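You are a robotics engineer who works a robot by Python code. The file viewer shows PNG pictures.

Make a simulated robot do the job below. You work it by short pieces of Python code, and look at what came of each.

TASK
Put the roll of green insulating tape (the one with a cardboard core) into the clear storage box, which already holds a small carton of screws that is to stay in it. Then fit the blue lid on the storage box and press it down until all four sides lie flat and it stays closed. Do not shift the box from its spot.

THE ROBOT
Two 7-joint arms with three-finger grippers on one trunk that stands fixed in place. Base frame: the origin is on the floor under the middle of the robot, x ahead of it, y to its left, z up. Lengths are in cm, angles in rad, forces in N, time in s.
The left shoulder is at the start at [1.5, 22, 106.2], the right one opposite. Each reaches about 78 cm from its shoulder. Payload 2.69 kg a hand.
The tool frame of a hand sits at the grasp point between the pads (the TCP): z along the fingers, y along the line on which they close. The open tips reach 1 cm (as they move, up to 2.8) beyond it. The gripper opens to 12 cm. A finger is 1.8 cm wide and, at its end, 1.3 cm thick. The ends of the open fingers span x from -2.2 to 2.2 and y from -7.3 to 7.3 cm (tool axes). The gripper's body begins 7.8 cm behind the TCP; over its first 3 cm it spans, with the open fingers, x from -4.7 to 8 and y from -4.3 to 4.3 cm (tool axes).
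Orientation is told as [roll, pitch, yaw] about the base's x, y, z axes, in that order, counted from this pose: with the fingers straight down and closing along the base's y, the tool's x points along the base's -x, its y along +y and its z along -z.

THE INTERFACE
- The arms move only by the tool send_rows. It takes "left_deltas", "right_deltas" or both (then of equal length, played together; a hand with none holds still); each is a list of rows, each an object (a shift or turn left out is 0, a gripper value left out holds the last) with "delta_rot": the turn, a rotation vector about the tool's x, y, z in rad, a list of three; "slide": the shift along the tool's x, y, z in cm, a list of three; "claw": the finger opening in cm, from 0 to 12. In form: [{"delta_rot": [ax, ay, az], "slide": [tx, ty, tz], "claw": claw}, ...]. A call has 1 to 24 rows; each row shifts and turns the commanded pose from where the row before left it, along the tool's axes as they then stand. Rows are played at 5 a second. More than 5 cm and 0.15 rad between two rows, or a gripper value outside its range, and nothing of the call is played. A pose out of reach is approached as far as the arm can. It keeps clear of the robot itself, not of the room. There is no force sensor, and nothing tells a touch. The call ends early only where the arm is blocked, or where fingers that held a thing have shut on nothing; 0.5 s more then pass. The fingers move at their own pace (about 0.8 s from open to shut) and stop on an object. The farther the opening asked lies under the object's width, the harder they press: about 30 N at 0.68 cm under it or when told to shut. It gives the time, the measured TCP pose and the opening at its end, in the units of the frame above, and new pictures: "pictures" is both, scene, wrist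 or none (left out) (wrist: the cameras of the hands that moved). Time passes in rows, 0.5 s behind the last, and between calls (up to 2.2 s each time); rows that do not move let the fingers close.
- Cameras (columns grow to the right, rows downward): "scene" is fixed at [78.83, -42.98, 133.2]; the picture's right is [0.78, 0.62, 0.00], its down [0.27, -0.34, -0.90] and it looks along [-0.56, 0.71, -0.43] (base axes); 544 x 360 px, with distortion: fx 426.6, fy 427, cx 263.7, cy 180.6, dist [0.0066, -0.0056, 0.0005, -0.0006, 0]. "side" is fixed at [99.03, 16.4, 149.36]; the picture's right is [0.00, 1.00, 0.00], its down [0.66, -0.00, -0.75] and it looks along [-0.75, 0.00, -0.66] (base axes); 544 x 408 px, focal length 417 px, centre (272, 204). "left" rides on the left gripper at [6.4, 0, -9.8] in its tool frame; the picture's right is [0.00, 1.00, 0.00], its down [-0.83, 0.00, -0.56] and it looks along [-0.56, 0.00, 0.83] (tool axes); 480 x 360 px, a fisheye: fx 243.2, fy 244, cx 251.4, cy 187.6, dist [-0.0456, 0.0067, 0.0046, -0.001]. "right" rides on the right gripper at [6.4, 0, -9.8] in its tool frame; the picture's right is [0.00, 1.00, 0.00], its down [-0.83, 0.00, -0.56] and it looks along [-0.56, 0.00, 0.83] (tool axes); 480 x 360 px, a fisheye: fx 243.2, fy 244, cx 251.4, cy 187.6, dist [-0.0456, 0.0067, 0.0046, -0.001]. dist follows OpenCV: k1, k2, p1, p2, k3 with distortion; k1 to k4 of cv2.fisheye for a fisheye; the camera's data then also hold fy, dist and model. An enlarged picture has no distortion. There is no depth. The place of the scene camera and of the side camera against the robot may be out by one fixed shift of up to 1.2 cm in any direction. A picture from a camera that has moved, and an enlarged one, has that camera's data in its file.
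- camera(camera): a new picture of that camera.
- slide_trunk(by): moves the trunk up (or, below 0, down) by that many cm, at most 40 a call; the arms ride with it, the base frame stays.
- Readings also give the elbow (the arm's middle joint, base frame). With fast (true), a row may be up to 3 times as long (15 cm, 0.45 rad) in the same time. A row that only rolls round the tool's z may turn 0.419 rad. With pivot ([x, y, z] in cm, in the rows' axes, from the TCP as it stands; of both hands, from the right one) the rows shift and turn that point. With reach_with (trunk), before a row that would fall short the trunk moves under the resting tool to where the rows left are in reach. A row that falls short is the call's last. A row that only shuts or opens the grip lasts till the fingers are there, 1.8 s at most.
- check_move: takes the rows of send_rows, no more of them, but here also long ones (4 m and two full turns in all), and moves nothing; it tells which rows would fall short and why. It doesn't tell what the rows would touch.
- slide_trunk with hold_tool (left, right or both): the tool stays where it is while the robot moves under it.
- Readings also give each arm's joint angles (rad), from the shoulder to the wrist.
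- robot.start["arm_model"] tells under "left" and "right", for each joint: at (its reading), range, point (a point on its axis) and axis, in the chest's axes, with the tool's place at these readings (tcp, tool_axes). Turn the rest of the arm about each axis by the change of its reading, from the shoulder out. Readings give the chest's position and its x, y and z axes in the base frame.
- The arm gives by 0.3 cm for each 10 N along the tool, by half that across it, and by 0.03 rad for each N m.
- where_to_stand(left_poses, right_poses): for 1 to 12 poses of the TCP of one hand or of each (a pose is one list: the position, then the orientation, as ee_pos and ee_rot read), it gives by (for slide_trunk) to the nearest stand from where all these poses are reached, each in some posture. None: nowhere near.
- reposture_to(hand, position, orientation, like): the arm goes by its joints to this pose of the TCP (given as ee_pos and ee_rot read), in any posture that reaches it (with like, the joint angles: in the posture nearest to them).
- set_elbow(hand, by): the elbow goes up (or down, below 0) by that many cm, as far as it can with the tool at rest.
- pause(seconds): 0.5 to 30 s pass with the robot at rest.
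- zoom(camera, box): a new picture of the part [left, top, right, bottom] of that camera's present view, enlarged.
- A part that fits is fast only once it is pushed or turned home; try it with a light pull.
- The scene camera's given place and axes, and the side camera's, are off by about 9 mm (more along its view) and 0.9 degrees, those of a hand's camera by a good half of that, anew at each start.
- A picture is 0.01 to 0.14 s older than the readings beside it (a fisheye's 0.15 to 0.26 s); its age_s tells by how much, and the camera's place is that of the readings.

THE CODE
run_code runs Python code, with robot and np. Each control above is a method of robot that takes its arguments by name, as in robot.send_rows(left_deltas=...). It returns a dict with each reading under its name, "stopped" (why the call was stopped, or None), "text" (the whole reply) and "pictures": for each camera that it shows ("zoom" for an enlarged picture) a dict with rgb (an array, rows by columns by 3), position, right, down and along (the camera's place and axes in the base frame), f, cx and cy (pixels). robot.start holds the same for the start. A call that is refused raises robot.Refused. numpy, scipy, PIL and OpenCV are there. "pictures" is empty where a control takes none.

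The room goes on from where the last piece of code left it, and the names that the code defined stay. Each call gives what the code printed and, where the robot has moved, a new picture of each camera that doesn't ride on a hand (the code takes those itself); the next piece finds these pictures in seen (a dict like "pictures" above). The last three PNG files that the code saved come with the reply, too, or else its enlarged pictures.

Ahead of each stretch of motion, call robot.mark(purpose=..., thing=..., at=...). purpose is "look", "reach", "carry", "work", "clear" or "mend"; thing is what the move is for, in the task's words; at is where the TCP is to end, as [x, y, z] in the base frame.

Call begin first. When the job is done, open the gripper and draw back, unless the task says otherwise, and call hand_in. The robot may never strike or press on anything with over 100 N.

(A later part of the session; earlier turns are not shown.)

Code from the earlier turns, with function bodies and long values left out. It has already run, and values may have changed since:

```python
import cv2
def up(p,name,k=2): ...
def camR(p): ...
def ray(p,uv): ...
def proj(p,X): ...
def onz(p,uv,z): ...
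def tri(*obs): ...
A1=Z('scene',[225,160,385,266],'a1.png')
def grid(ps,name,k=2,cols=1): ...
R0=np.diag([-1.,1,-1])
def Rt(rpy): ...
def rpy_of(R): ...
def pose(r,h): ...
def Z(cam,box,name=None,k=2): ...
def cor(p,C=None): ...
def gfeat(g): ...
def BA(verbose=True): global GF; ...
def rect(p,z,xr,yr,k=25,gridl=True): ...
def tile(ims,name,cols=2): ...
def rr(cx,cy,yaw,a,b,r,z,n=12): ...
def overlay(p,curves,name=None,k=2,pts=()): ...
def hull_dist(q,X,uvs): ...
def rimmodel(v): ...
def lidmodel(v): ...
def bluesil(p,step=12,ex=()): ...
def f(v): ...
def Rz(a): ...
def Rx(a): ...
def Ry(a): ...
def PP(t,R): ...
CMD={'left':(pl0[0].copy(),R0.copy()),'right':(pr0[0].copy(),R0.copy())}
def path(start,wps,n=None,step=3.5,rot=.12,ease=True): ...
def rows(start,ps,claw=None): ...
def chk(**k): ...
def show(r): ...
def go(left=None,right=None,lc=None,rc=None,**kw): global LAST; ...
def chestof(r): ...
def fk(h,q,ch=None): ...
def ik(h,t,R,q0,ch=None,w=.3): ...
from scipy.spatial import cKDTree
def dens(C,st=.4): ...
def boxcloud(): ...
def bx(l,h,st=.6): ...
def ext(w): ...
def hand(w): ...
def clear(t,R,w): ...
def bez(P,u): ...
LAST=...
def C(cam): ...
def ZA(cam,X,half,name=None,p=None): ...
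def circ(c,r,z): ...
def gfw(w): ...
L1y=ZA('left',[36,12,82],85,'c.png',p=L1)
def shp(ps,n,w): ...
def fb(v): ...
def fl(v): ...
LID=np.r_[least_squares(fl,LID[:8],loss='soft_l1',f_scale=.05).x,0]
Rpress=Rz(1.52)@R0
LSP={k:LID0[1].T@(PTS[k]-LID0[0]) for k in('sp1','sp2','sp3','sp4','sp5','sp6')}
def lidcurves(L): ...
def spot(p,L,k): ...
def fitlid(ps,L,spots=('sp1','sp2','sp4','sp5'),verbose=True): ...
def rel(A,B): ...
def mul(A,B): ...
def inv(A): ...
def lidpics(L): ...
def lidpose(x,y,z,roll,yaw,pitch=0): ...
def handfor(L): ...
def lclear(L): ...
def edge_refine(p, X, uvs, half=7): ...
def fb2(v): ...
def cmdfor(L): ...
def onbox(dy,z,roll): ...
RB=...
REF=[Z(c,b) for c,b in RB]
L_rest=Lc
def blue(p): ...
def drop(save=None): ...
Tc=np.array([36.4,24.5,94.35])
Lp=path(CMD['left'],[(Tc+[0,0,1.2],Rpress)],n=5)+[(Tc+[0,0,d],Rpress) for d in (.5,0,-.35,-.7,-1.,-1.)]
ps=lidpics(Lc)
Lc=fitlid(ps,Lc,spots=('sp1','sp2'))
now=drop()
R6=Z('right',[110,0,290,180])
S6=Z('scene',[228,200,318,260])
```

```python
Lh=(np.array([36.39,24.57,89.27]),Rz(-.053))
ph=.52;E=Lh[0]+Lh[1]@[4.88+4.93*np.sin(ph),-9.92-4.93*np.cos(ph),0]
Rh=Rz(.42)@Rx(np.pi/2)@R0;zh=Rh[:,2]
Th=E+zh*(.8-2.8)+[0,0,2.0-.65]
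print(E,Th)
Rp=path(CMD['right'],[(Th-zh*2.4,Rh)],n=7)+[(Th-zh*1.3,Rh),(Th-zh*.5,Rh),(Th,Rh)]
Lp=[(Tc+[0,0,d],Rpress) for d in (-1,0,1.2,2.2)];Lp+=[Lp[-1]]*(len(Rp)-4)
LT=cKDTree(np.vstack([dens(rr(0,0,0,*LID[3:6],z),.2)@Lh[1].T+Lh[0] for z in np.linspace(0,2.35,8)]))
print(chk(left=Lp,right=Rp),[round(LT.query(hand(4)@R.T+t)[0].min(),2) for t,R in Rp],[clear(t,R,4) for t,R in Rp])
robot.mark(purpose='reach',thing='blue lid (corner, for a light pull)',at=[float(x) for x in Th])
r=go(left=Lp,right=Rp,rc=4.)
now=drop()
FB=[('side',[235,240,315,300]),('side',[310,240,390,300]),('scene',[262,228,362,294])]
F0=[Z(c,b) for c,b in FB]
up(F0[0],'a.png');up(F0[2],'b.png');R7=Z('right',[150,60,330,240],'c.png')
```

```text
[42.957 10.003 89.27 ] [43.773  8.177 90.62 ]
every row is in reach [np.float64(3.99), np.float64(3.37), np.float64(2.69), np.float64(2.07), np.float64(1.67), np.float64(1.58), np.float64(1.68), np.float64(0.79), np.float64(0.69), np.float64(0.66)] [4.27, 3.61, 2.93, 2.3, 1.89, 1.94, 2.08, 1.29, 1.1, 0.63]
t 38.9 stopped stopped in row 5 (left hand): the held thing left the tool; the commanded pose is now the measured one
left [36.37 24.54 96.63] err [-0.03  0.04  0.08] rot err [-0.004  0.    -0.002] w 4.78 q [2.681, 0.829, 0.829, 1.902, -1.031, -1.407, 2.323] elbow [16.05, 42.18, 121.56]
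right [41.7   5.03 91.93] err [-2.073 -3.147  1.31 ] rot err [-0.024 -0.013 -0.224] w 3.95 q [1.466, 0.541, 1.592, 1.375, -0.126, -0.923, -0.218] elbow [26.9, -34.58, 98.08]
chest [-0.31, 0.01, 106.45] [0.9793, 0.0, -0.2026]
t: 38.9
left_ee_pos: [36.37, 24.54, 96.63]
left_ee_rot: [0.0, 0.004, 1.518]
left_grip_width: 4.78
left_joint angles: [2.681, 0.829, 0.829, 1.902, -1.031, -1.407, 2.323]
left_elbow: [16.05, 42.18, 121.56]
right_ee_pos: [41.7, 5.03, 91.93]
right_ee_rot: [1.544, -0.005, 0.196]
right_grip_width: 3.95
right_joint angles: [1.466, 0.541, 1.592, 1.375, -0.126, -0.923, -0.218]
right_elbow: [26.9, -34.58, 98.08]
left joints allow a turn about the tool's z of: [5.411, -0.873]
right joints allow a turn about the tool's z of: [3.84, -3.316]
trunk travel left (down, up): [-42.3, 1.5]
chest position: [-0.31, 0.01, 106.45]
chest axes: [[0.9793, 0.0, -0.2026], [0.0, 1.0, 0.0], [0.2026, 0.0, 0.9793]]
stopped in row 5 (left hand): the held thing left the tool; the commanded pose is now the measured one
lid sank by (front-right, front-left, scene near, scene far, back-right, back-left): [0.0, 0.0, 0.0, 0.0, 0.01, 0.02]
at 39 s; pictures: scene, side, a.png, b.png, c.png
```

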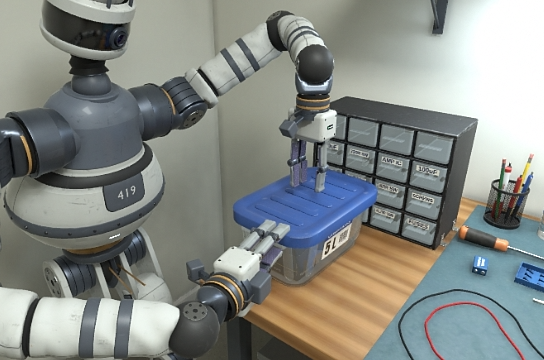

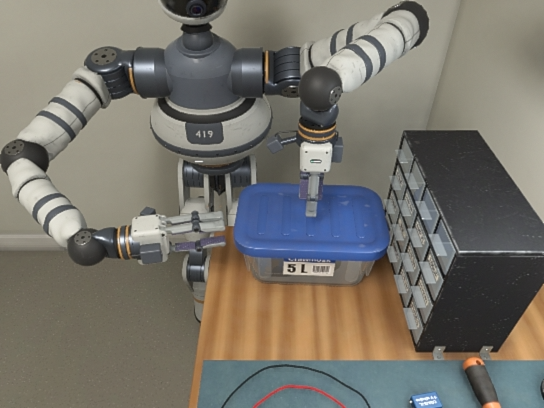

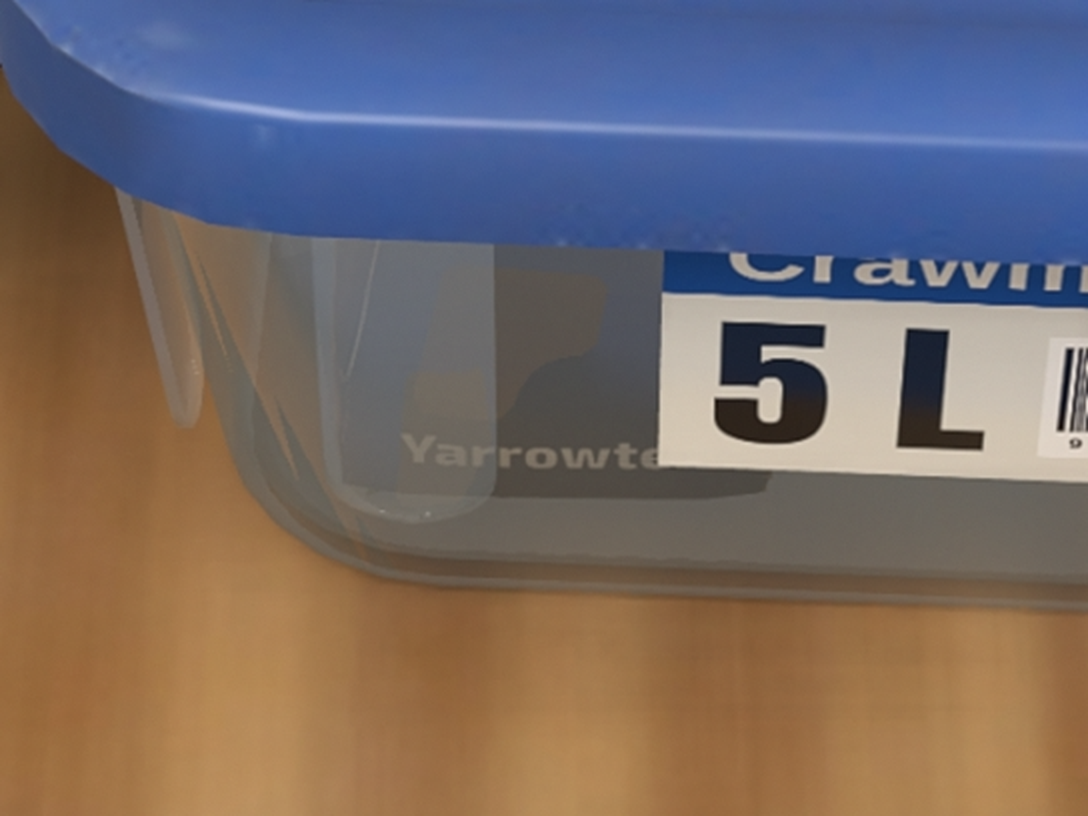

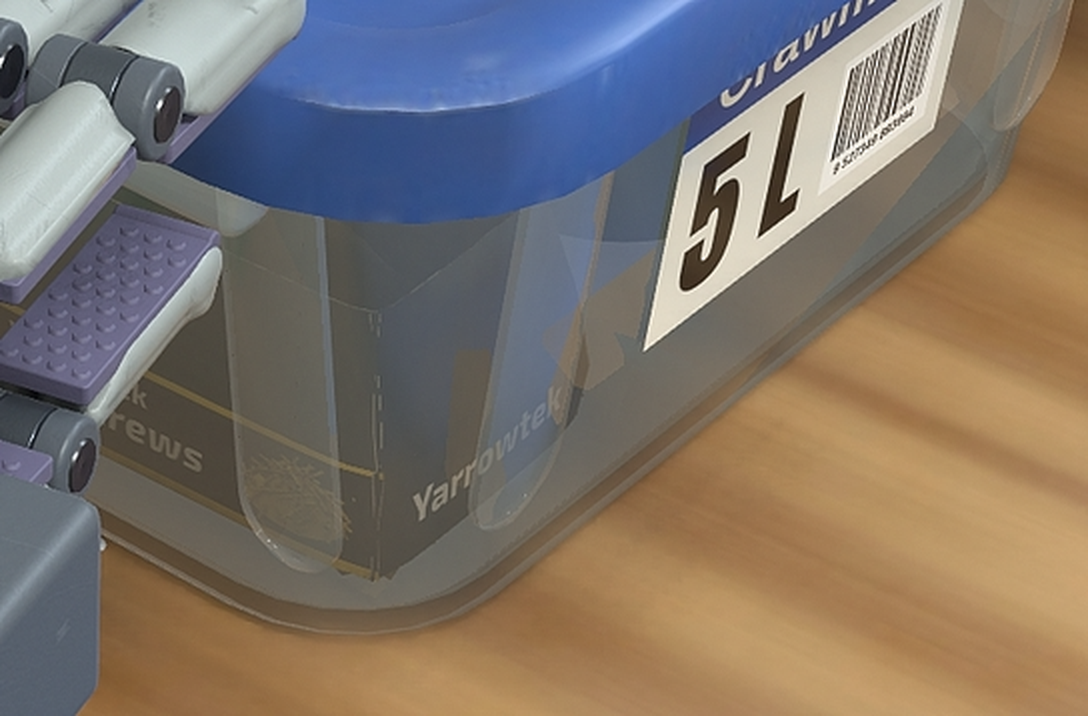

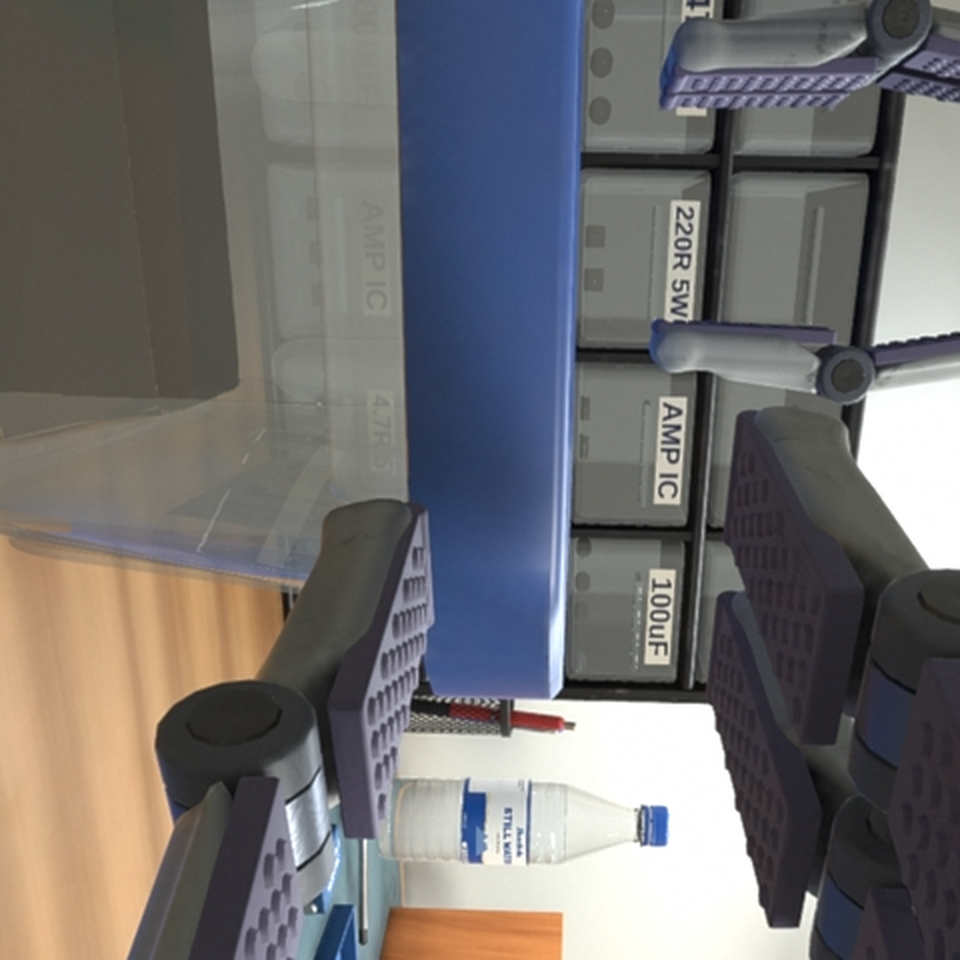

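```python
CMD['left']=pose(LAST,'left');CMD['right']=pose(LAST,'right')
Rp=path(CMD['right'],[(Th-zh*2.4,Rh)],n=3,ease=False)+[(Th-zh*1.6,Rh)]
r=go(right=Rp)
e=pose(r,'right')[0]-CMD['right'][0]
if not r['stopped'] and np.linalg.norm(e)<.7:
    Th2=Th-e*.7
    r=go(right=[(Th2-zh*.7,Rh),(Th2,Rh)])
now=drop()
F1=[Z(c,b) for c,b in FB]
up(F1[0],'a.png');up(F1[2],'b.png');R7=Z('right',[150,60,330,240],'c.png')
```

```text
t 40.4 stopped None
left [36.37 24.55 96.66] err [0.   0.01 0.03] rot err [ 0.     0.001 -0.   ] w 3.98 q [2.681, 0.829, 0.829, 1.901, -1.03, -1.408, 2.321] elbow [16.05, 42.18, 121.56]
right [44.51  6.75 90.85] err [0.085 0.034 0.23 ] rot err [ 0.002  0.002 -0.003] w 3.95 q [1.485, 0.157, 1.573, 0.658, -0.115, -1.473, -0.255] elbow [29.53, -23.57, 97.88]
chest [-0.3, 0.02, 106.45] [0.9793, 0.0, -0.2026]
t 41.2 stopped None
left [36.37 24.54 96.65] err [0.   0.   0.02] rot err [ 0.     0.001 -0.   ] w 3.98 q [2.681, 0.829, 0.829, 1.901, -1.03, -1.408, 2.321] elbow [16.05, 42.18, 121.56]
right [43.66  8.23 90.41] err [-0.053  0.077 -0.049] rot err [ 0.003 -0.001  0.005] w 3.95 q [1.48, 0.145, 1.566, 0.689, -0.115, -1.436, -0.258] elbow [29.38, -23.58, 97.44]
chest [-0.3, 0.02, 106.45] [0.9793, -0.0001, -0.2026]
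lid sank by (front-right, front-left, scene near, scene far, back-right, back-left): [0.0, 0.0, 0.0, 0.0, 0.01, 0.02]
at 41 s; pictures: scene, side, a.png, b.png, c.png
```

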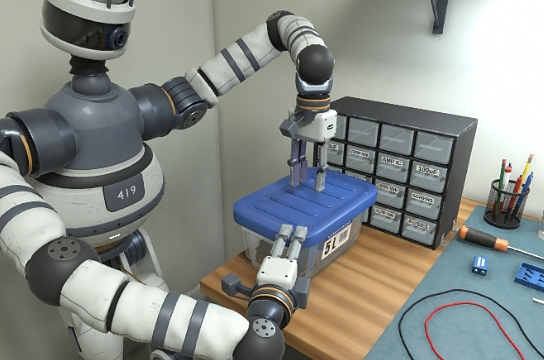

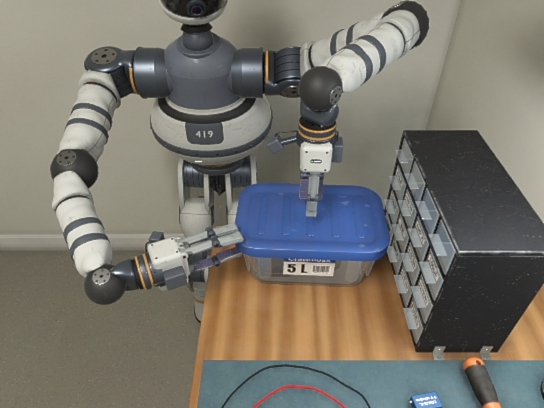

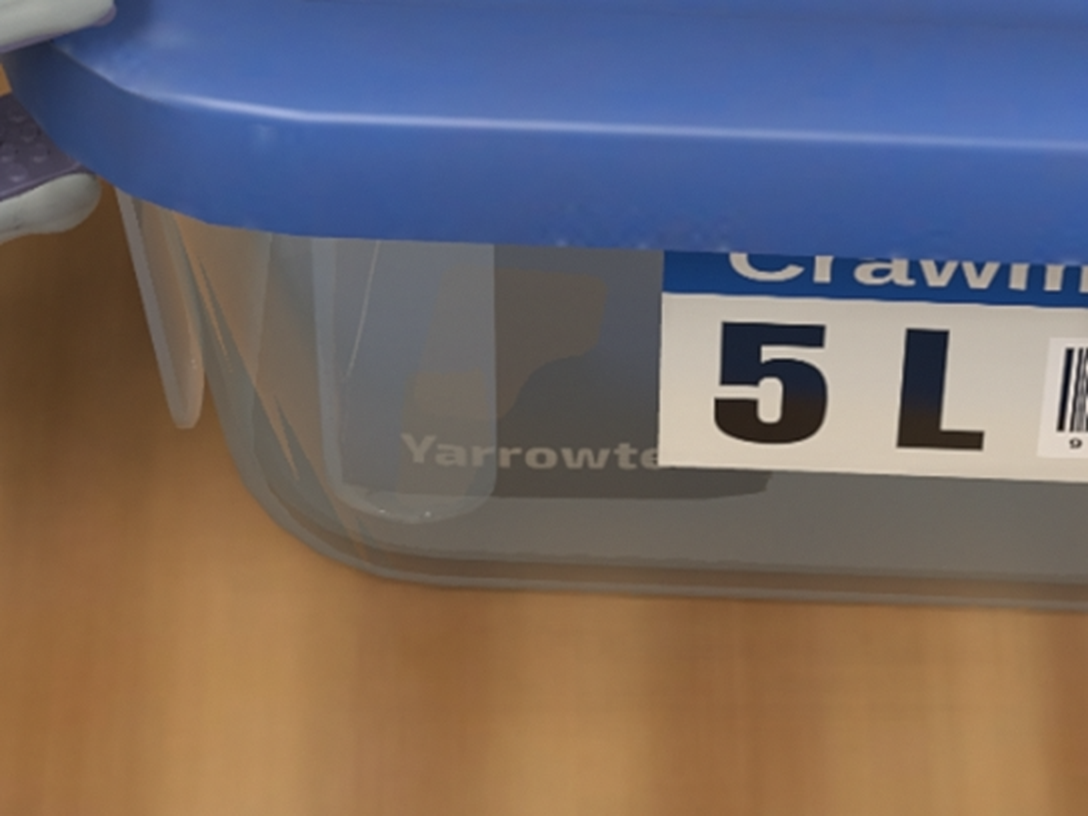

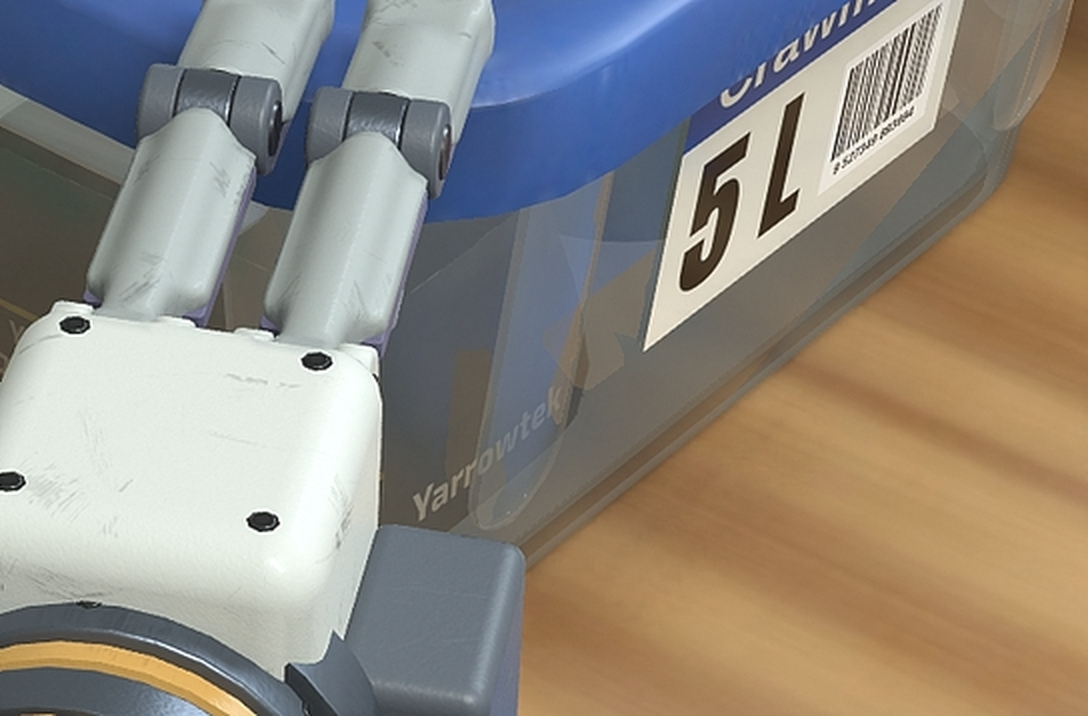

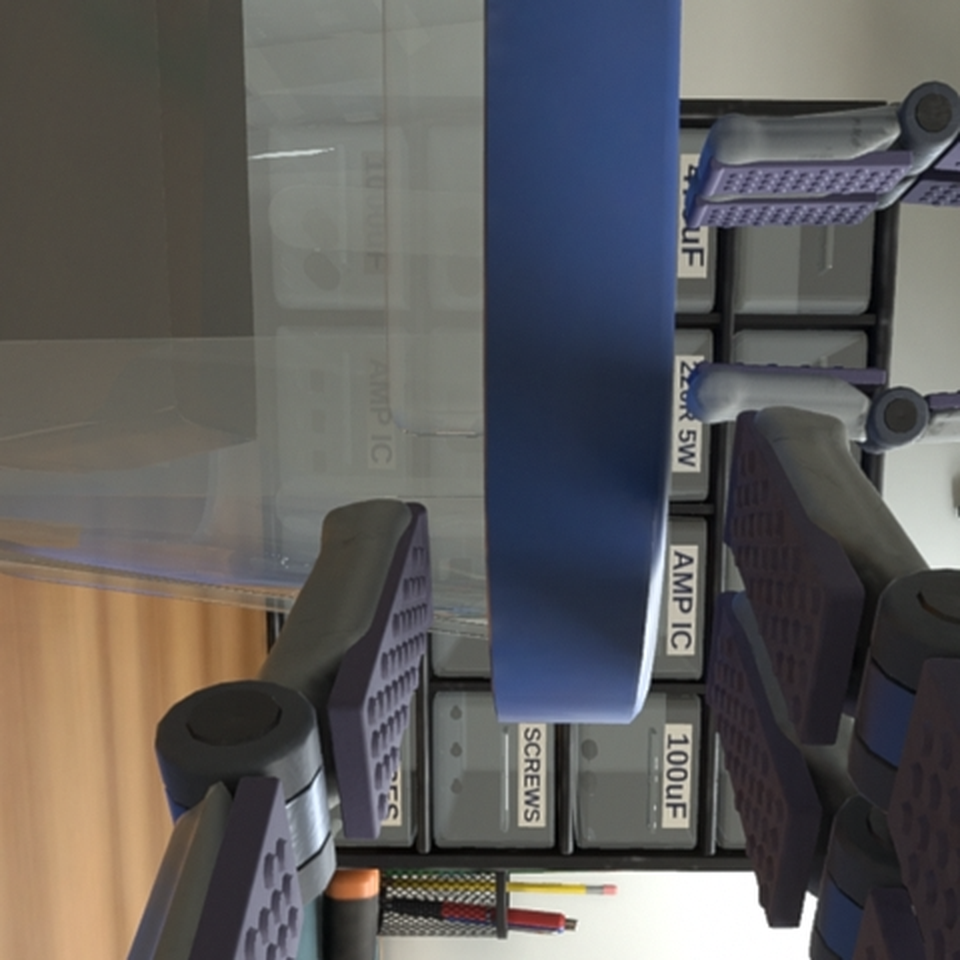

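```python
T0=CMD['right'][0].copy()
robot.mark(purpose='work',thing='blue lid (light pull to check it)',at=[float(x) for x in T0+[0,0,1.4]])
r=go(right=[(T0+[0,0,d],Rh) for d in (.5,.85,1.15,1.4)])
now=drop()
F2=[Z(c,b) for c,b in FB]
def shift(a,b,box):
    l,t,r_,bt=[v//2 for v in box];A=cv2.cvtColor(a['rgb'],cv2.COLOR_RGB2GRAY);B=cv2.cvtColor(b['rgb'],cv2.COLOR_RGB2GRAY)
    A,B=[cv2.resize(x,None,fx=4,fy=4,interpolation=cv2.INTER_CUBIC) for x in (A,B)]
    m=cv2.matchTemplate(B,A[t*4:bt*4,l*4:r_*4],cv2.TM_CCOEFF_NORMED);_,v,_,p=cv2.minMaxLoc(m)
    return np.round((np.array(p)/4-[l,t])*85/a['f'],3),round(v,2)
print('label moved (cm right, down)',shift(F1[0],F2[0],(690,310,1000,470)),shift(F1[2],F2[2],(660,120,830,330)))
up(F2[0],'a.png');up(F2[2],'b.png');R8=Z('right',[150,60,330,240],'c.png')
```

```text
t 42.2 stopped None
left [36.37 24.54 96.64] err [0.   0.   0.01] rot err [0.003 0.002 0.001] w 3.98 q [2.681, 0.829, 0.829, 1.901, -1.03, -1.408, 2.321] elbow [16.05, 42.18, 121.56]
right [43.79  8.11 91.85] err [ 0.077 -0.043 -0.009] rot err [0.    0.    0.004] w 3.98 q [1.504, 0.171, 1.566, 0.747, -0.108, -1.407, -0.234] elbow [29.64, -24.13, 98.41]
chest [-0.3, 0.01, 106.45] [0.9792, 0.0, -0.2027]
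lid sank by (front-right, front-left, scene near, scene far, back-right, back-left): [-0.01, -0.18, -0.38, -0.07, -0.21, 0.0]
label moved (cm right, down) (array([0., 0.]), 1.0) (array([0., 0.]), 1.0)
at 42 s; pictures: scene, side, a.png, b.png, c.png
```

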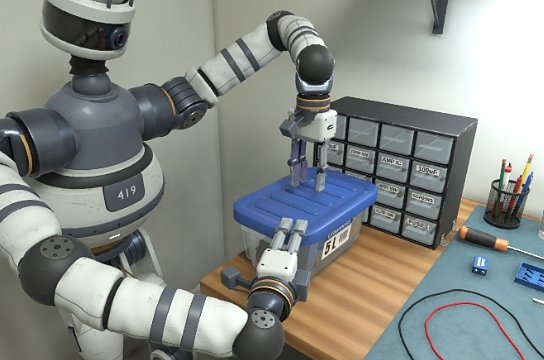

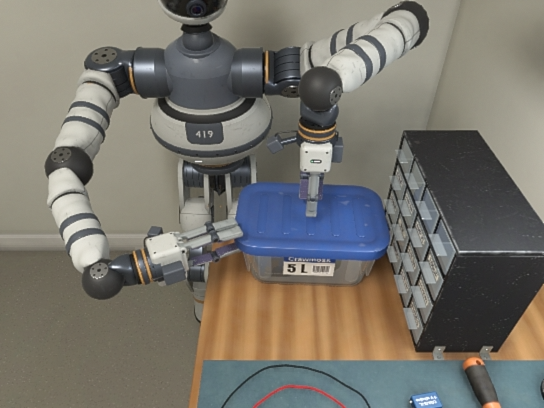

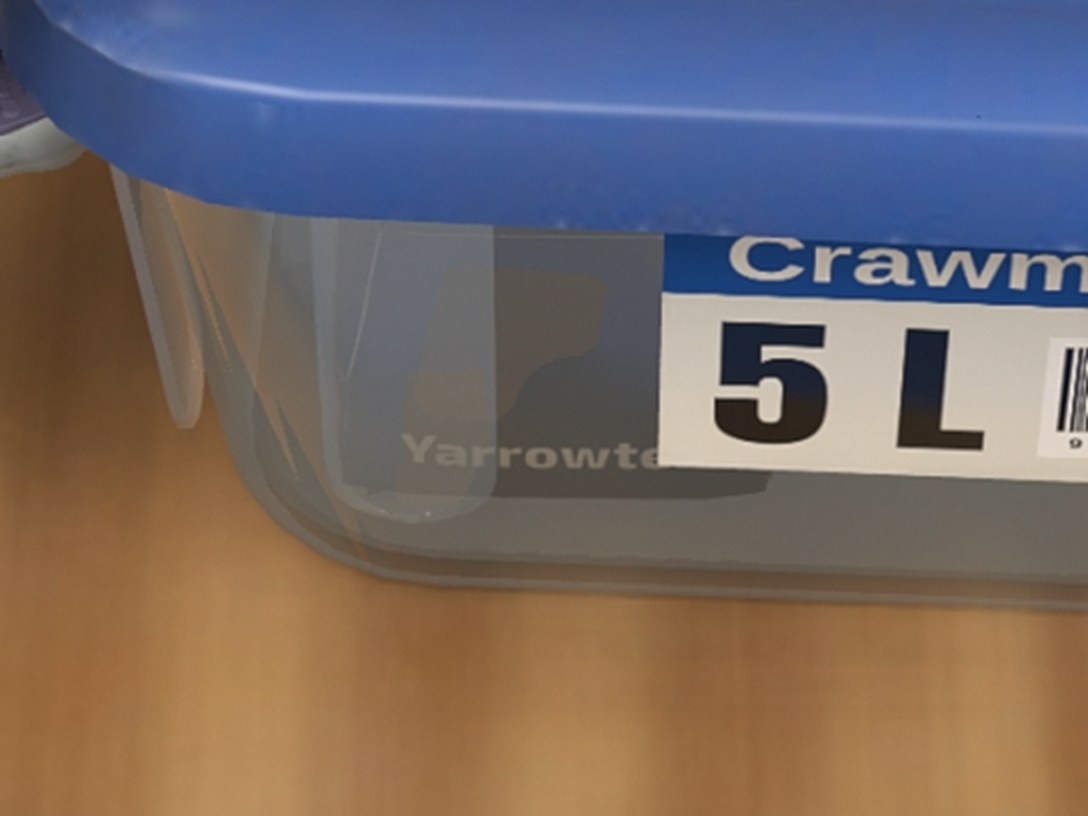

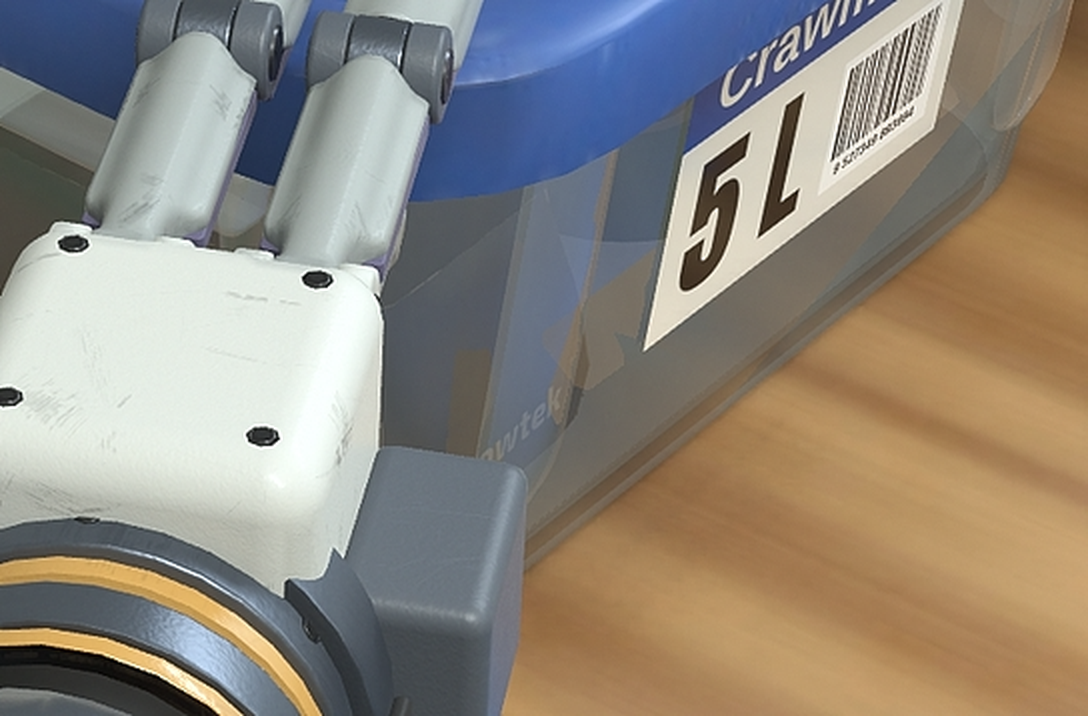

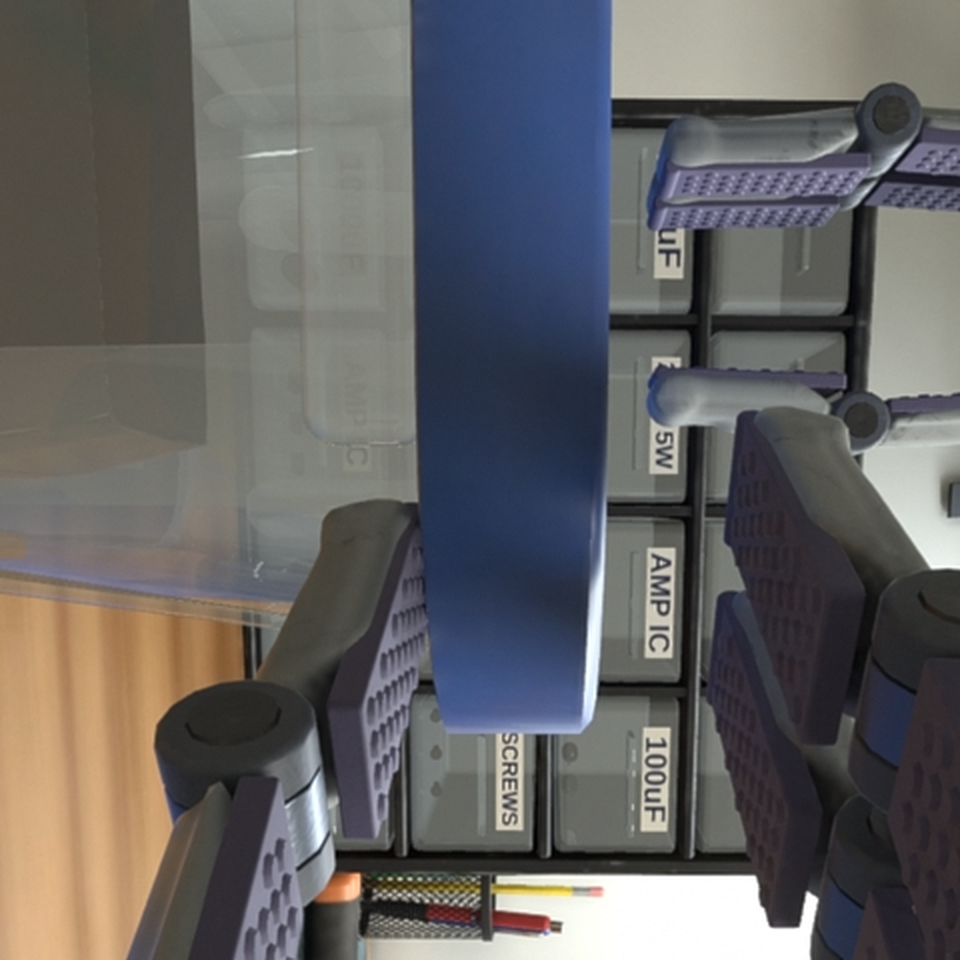

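```python
def onlid(x,y,z): 
    p=Lh[0]+Lh[1]@[x,y,0];p[2]=z;return p
Pf=onlid(8.1,0,94.15)
robot.mark(purpose='work',thing='blue lid (front side)',at=[float(x) for x in Pf])
Lp=path(CMD['left'],[(Pf+[-2,0,2.2],Rpress),(Pf+[0,0,1],Rpress)],n=4)+[(Pf+[0,0,d],Rpress) for d in (.4,0,-.35,-.7,-1,-1)]
Rp=[(T0+[0,0,d],Rh) for d in (1.,.5,0)];Rp+=[Rp[-1]]*(len(Lp)-3)
tx=chk(left=Lp,right=Rp);print(tx)
if 'every' in tx:
    r=go(left=Lp,right=Rp,lc=0.)
    now=drop();F2=[Z(c,b) for c,b in FB]
    print('label moved',shift(F1[0],F2[0],(690,310,1000,470)),shift(F1[2],F2[2],(660,120,830,330)))
    Z('scene',[228,160,388,290],'a.png');Z('right',[150,60,330,240],'c.png')
```

```text
every row is in reach
t 44.9 stopped None
left [44.63 24.03 94.27] err [ 0.151 -0.111  1.12 ] rot err [ 0.   -0.01 -0.  ] w 0.0 q [2.468, 0.646, 0.846, 1.538, -1.018, -1.358, 2.15] elbow [21.71, 37.62, 120.22]
right [43.69  8.12 90.61] err [-0.023 -0.033  0.151] rot err [0.002 0.003 0.005] w 3.95 q [1.484, 0.141, 1.56, 0.682, -0.108, -1.44, -0.257] elbow [29.53, -23.79, 98.01]
chest [-0.68, -0.02, 106.55] [0.9792, 0.0001, -0.2027]
lid sank by (front-right, front-left, scene near, scene far, back-right, back-left): [0.03, 0.03, 0.02, 0.03, 0.03, 0.18]
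label moved (array([-0.007,  0.007]), 1.0) (array([0.   , 0.009]), 1.0)
at 45 s; pictures: scene, side, a.png, c.png
```

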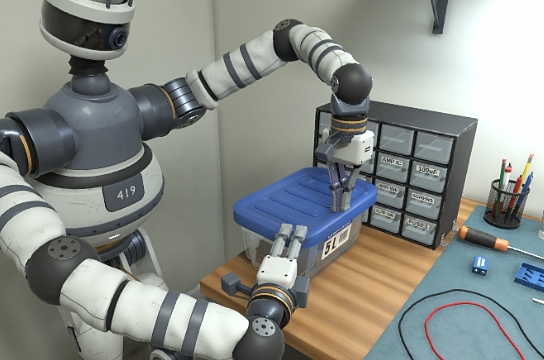

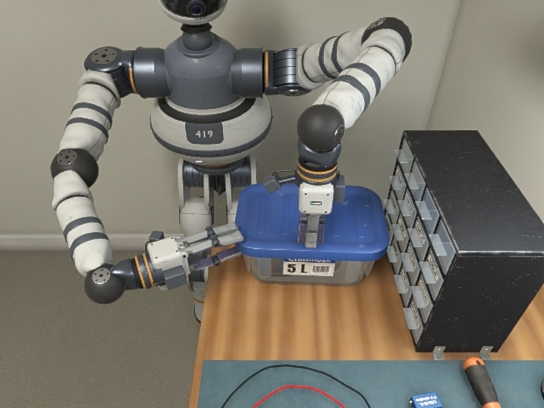

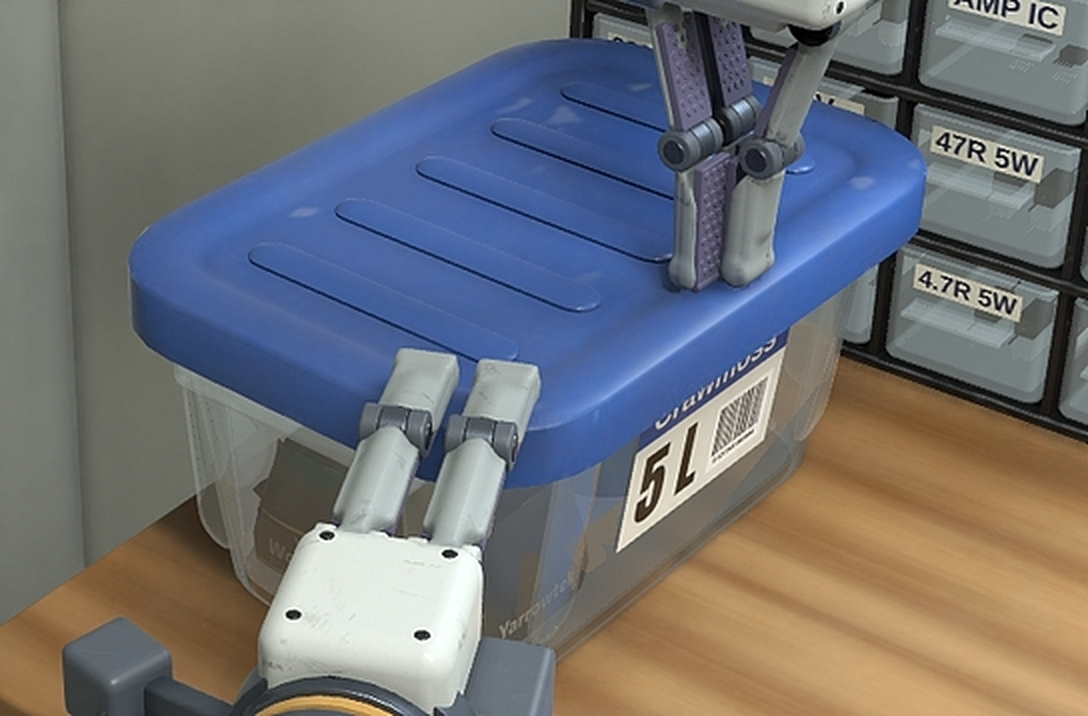

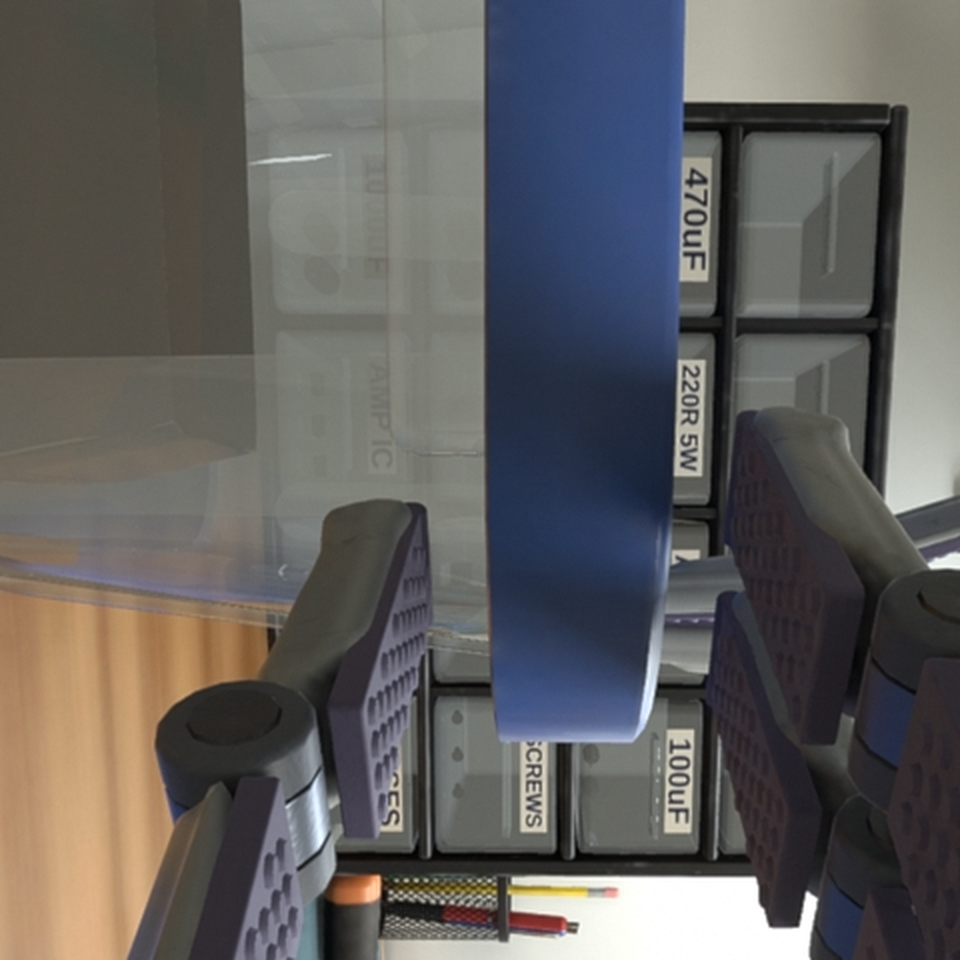

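```python
def sub(a,b,X,half):
    q=cor(a);u,v=proj(q,X);dist=(X-q['position'])@q['along'];h=int(half*a['f']/dist)
    H,W=a['rgb'].shape[:2];l,t,r_,bt=int(max(0,u-h)),int(max(0,v-h*.7)),int(min(W,u+h)),int(min(H,v+h*.7))
    if not(5<u<W-5 and 5<v<H-5): return None
    def hp(p):
        g=p['rgb'].astype(np.float32).mean(2);g=np.log(g+10);return (cv2.GaussianBlur(g,(0,0),1.)-cv2.GaussianBlur(g,(0,0),6))
    A,B=hp(a),hp(b);M=np.float32([[1,0,l],[0,1,t]])
    try: c,M=cv2.findTransformECC(A[t:bt,l:r_],B,M,cv2.MOTION_TRANSLATION,(3,100,1e-6),None,1)
    except cv2.error: return None
    return np.round((M[:,2]-[l,t])*dist/a['f'],3),round(c,2)
LF={f'rib{i}{"F" if sx>0 else "B"}':onlid(sx*5.5,(i-2)*4.8,91.35) for i in range(5) for sx in(1,-1)}
LF.update({k:L_rest[0]+L_rest[1]@LSP[k] for k in('sp2','sp5')});LF['label5']=np.array([43.9,21.3,83.6]);LF['barcode']=np.array([44.3,27.6,83.5])
def cmp(A,B):
    for i,(a,b) in enumerate(zip(A,B)):
        o=[(k,sub(a,b,X,1.3)) for k,X in LF.items()]
        print(i,a['cam'],'; '.join(f'{k} {v[0]}' for k,v in o if v and v[1]>.85))
NOW_front=now
cmp(REF,now)
print('F1 (after first press) vs now');cmp(F1,F2)
```

```text
0 side rib0F [-0.073  0.022]; rib1F [-0.082  0.021]; label5 [-0.015  0.008]
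1 side rib3F [-0.06   0.027]; rib4F [-0.062  0.026]; sp2 [-0.063  0.027]; barcode [-0.014  0.007]
2 scene label5 [-0.005  0.013]; barcode [-0.004  0.013]
3 scene rib1F [-0.019  0.048]; rib4B [0.004 0.041]; sp2 [-0.006  0.044]; sp5 [-0.001  0.037]
4 side rib1B [-0.06   0.014]
5 side 
F1 (after first press) vs now
0 side label5 [-0.006  0.006]
1 side sp2 [-0.052  0.024]; barcode [-0.006  0.004]
2 scene label5 [-0.001  0.009]; barcode [-0.     0.009]
at 45 s; pictures: none, as the robot has not moved
```

```python
r=go(left=[(Pf+[0,0,d],Rpress) for d in (-1.3,-1.6,-1.6)])
now=drop();cmp(REF,now)
Pb=onlid(-8.1,0,94.25)
robot.mark(purpose='work',thing='blue lid (back side)',at=[float(x) for x in Pb])
Lp=[(Pf+[0,0,-.3],Rpress),(Pf+[0,0,1.3],Rpress)]+path((Pf+[0,0,1.3],Rpress),[(Pf+[-3,.15,2.4],Rpress),(Pb+[3,-.15,2.3],Rpress),(Pb+[0,0,1.2],Rpress)],n=6)
tx=chk(left=Lp);print(tx)
if 'every' in tx and not r['stopped']:
    r=go(left=Lp)
    now=drop();cmp(REF,now)
```

```text
t 45.7 stopped None
left [44.65 24.02 94.26] err [ 0.171 -0.121  1.71 ] rot err [ 0.002 -0.014 -0.001] w 0.0 q [2.468, 0.646, 0.843, 1.539, -1.021, -1.351, 2.152] elbow [21.71, 37.62, 120.22]
right [43.65  8.1  90.6 ] err [-0.063 -0.053  0.141] rot err [0.002 0.003 0.004] w 3.95 q [1.482, 0.14, 1.56, 0.679, -0.108, -1.442, -0.258] elbow [29.53, -23.79, 98.01]
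chest [-0.6, -0.1, 106.53] [0.9796, 0.0001, -0.201]
lid sank by (front-right, front-left, scene near, scene far, back-right, back-left): [0.06, 0.05, 0.04, 0.05, 0.02, 0.15]
0 side rib0F [-0.082  0.044]; rib1F [-0.091  0.044]; label5 [-0.022  0.022]
1 side rib3F [-0.064  0.048]; rib4F [-0.066  0.047]; sp2 [-0.069  0.051]; barcode [-0.02   0.019]
2 scene label5 [0.002 0.024]; barcode [0.004 0.024]
3 scene rib1F [0.   0.06]; rib4B [0.022 0.031]; sp2 [0.013 0.059]; sp5 [0.022 0.029]
4 side rib1B [-0.065  0.014]
5 side 
every row is in reach
t 47.7 stopped None
left [28.24 25.02 95.54] err [-0.061  0.021  0.09 ] rot err [ 0.003 -0.004 -0.001] w 0.0 q [2.74, 1.072, 0.922, 2.257, -1.108, -1.501, 2.541] elbow [11.87, 46.62, 117.89]
right [43.87  8.19 90.72] err [0.157 0.037 0.261] rot err [ 0.002 -0.     0.005] w 3.95 q [1.487, 0.143, 1.56, 0.688, -0.108, -1.436, -0.257] elbow [29.54, -23.33, 97.46]
chest [-0.46, -0.07, 106.56] [0.9791, 0.0, -0.2035]
lid sank by (front-right, front-left, scene near, scene far, back-right, back-left): [0.0, 0.0, 0.0, 0.01, 0.0, 0.0]
0 side rib0F [-0.072  0.   ]; rib1F [-0.07   0.002]; label5 [-0.023 -0.002]
1 side rib3F [-0.07   0.007]; rib4F [-0.069  0.007]; sp2 [-0.07   0.006]; barcode [-0.023  0.001]
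2 scene label5 [-0.014  0.01 ]; barcode [-0.013  0.007]
3 scene rib1F [-0.037  0.028]; rib2F [-0.033  0.028]; rib3F [-0.029  0.028]; rib4F [-0.025  0.028]; rib4B [-0.025  0.026]; sp2 [-0.02   0.026]; sp5 [-0.023  0.025]
4 side rib0B [-0.063 -0.005]; rib1B [-0.07   0.001]
5 side rib3B [-0.071  0.004]; rib4B [-0.071 -0.001]; sp5 [-0.067  0.007]
at 48 s; pictures: scene, side, 262_zoom.png, 263_zoom.png, 264_zoom.png
```

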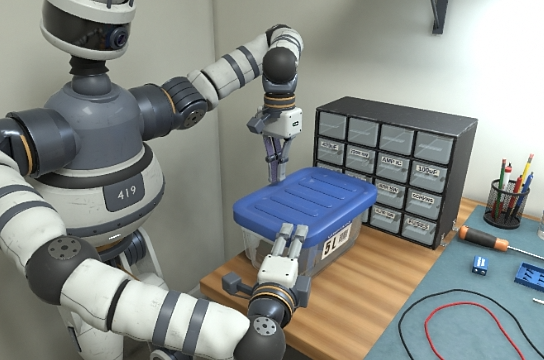

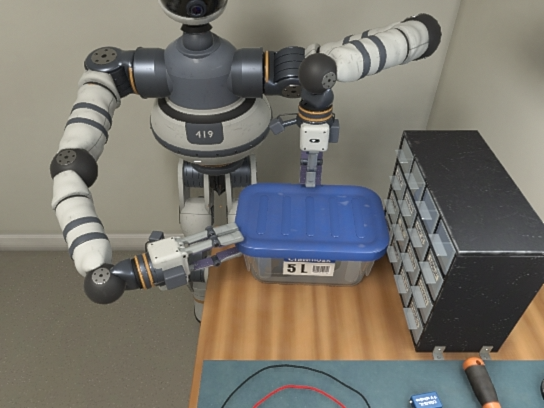

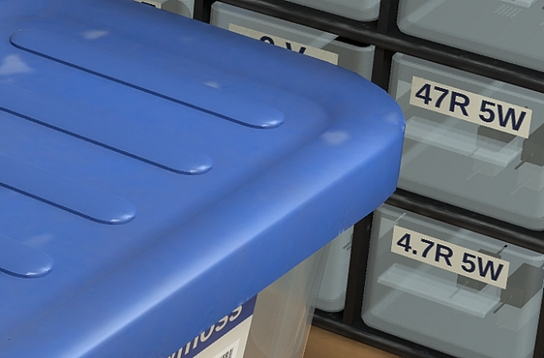

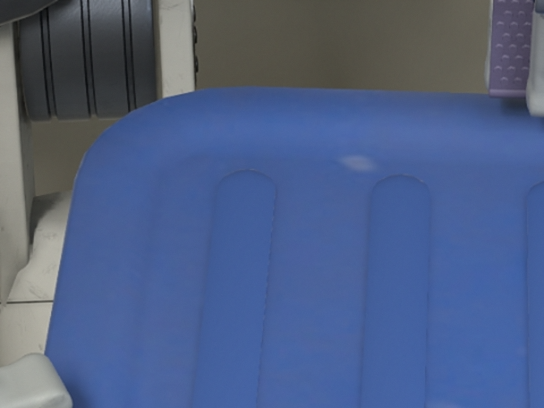

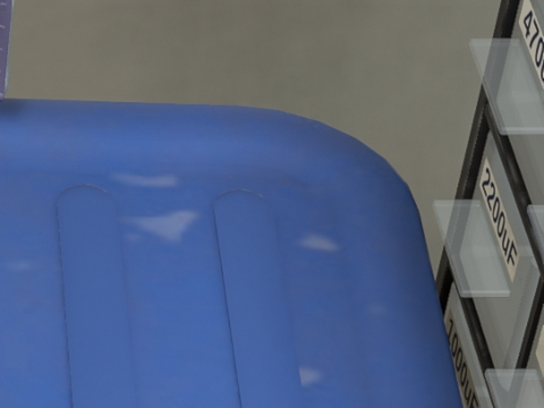

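```python
NOW_a=now
r=go(left=[(Pb+[0,0,d],Rpress) for d in (.5,0,-.45,-.9,-1.25,-1.5,-1.5)])
now=drop();cmp(NOW_a,now)
K1=Z('side',[370,120,480,202],'a.png');K2=Z('scene',[305,95,425,174],'b.png')
```

```text
t 49.3 stopped None
left [28.18 24.97 94.11] err [-0.121 -0.029  1.36 ] rot err [0.004 0.004 0.   ] w 0.0 q [2.714, 1.072, 0.894, 2.264, -1.138, -1.47, 2.541] elbow [12.37, 46.27, 117.8]
right [43.65  8.18 90.6 ] err [-0.063  0.027  0.141] rot err [0.003 0.004 0.005] w 3.95 q [1.48, 0.138, 1.56, 0.675, -0.108, -1.443, -0.258] elbow [29.4, -23.33, 97.45]
chest [-0.67, 0.09, 106.59] [0.9798, 0.0001, -0.2]
lid sank by (front-right, front-left, scene near, scene far, back-right, back-left): [-0.06, -0.07, -0.05, 0.0, 0.0, 0.0]
0 side rib0F [-0.004 -0.042]; rib1F [-0.01  -0.043]; label5 [-0.005 -0.036]
1 side rib3F [-0.009 -0.046]; rib4F [-0.011 -0.047]; sp2 [-0.01  -0.055]; barcode [-0.005 -0.036]
2 scene label5 [-0.016 -0.031]; barcode [-0.016 -0.031]
3 scene rib1F [-0.039 -0.024]; rib2F [-0.041 -0.026]; rib3F [-0.041 -0.026]; rib4F [-0.042 -0.028]; rib4B [-0.044  0.002]; sp2 [-0.041 -0.036]; sp5 [-0.044  0.002]
4 side rib0B [-0.004 -0.01 ]; rib1B [-0.012 -0.009]
5 side rib3B [-0.011 -0.014]; rib4B [-0.015 -0.011]; sp5 [-0.015 -0.019]
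at 49 s; pictures: scene, side, a.png, b.png
```

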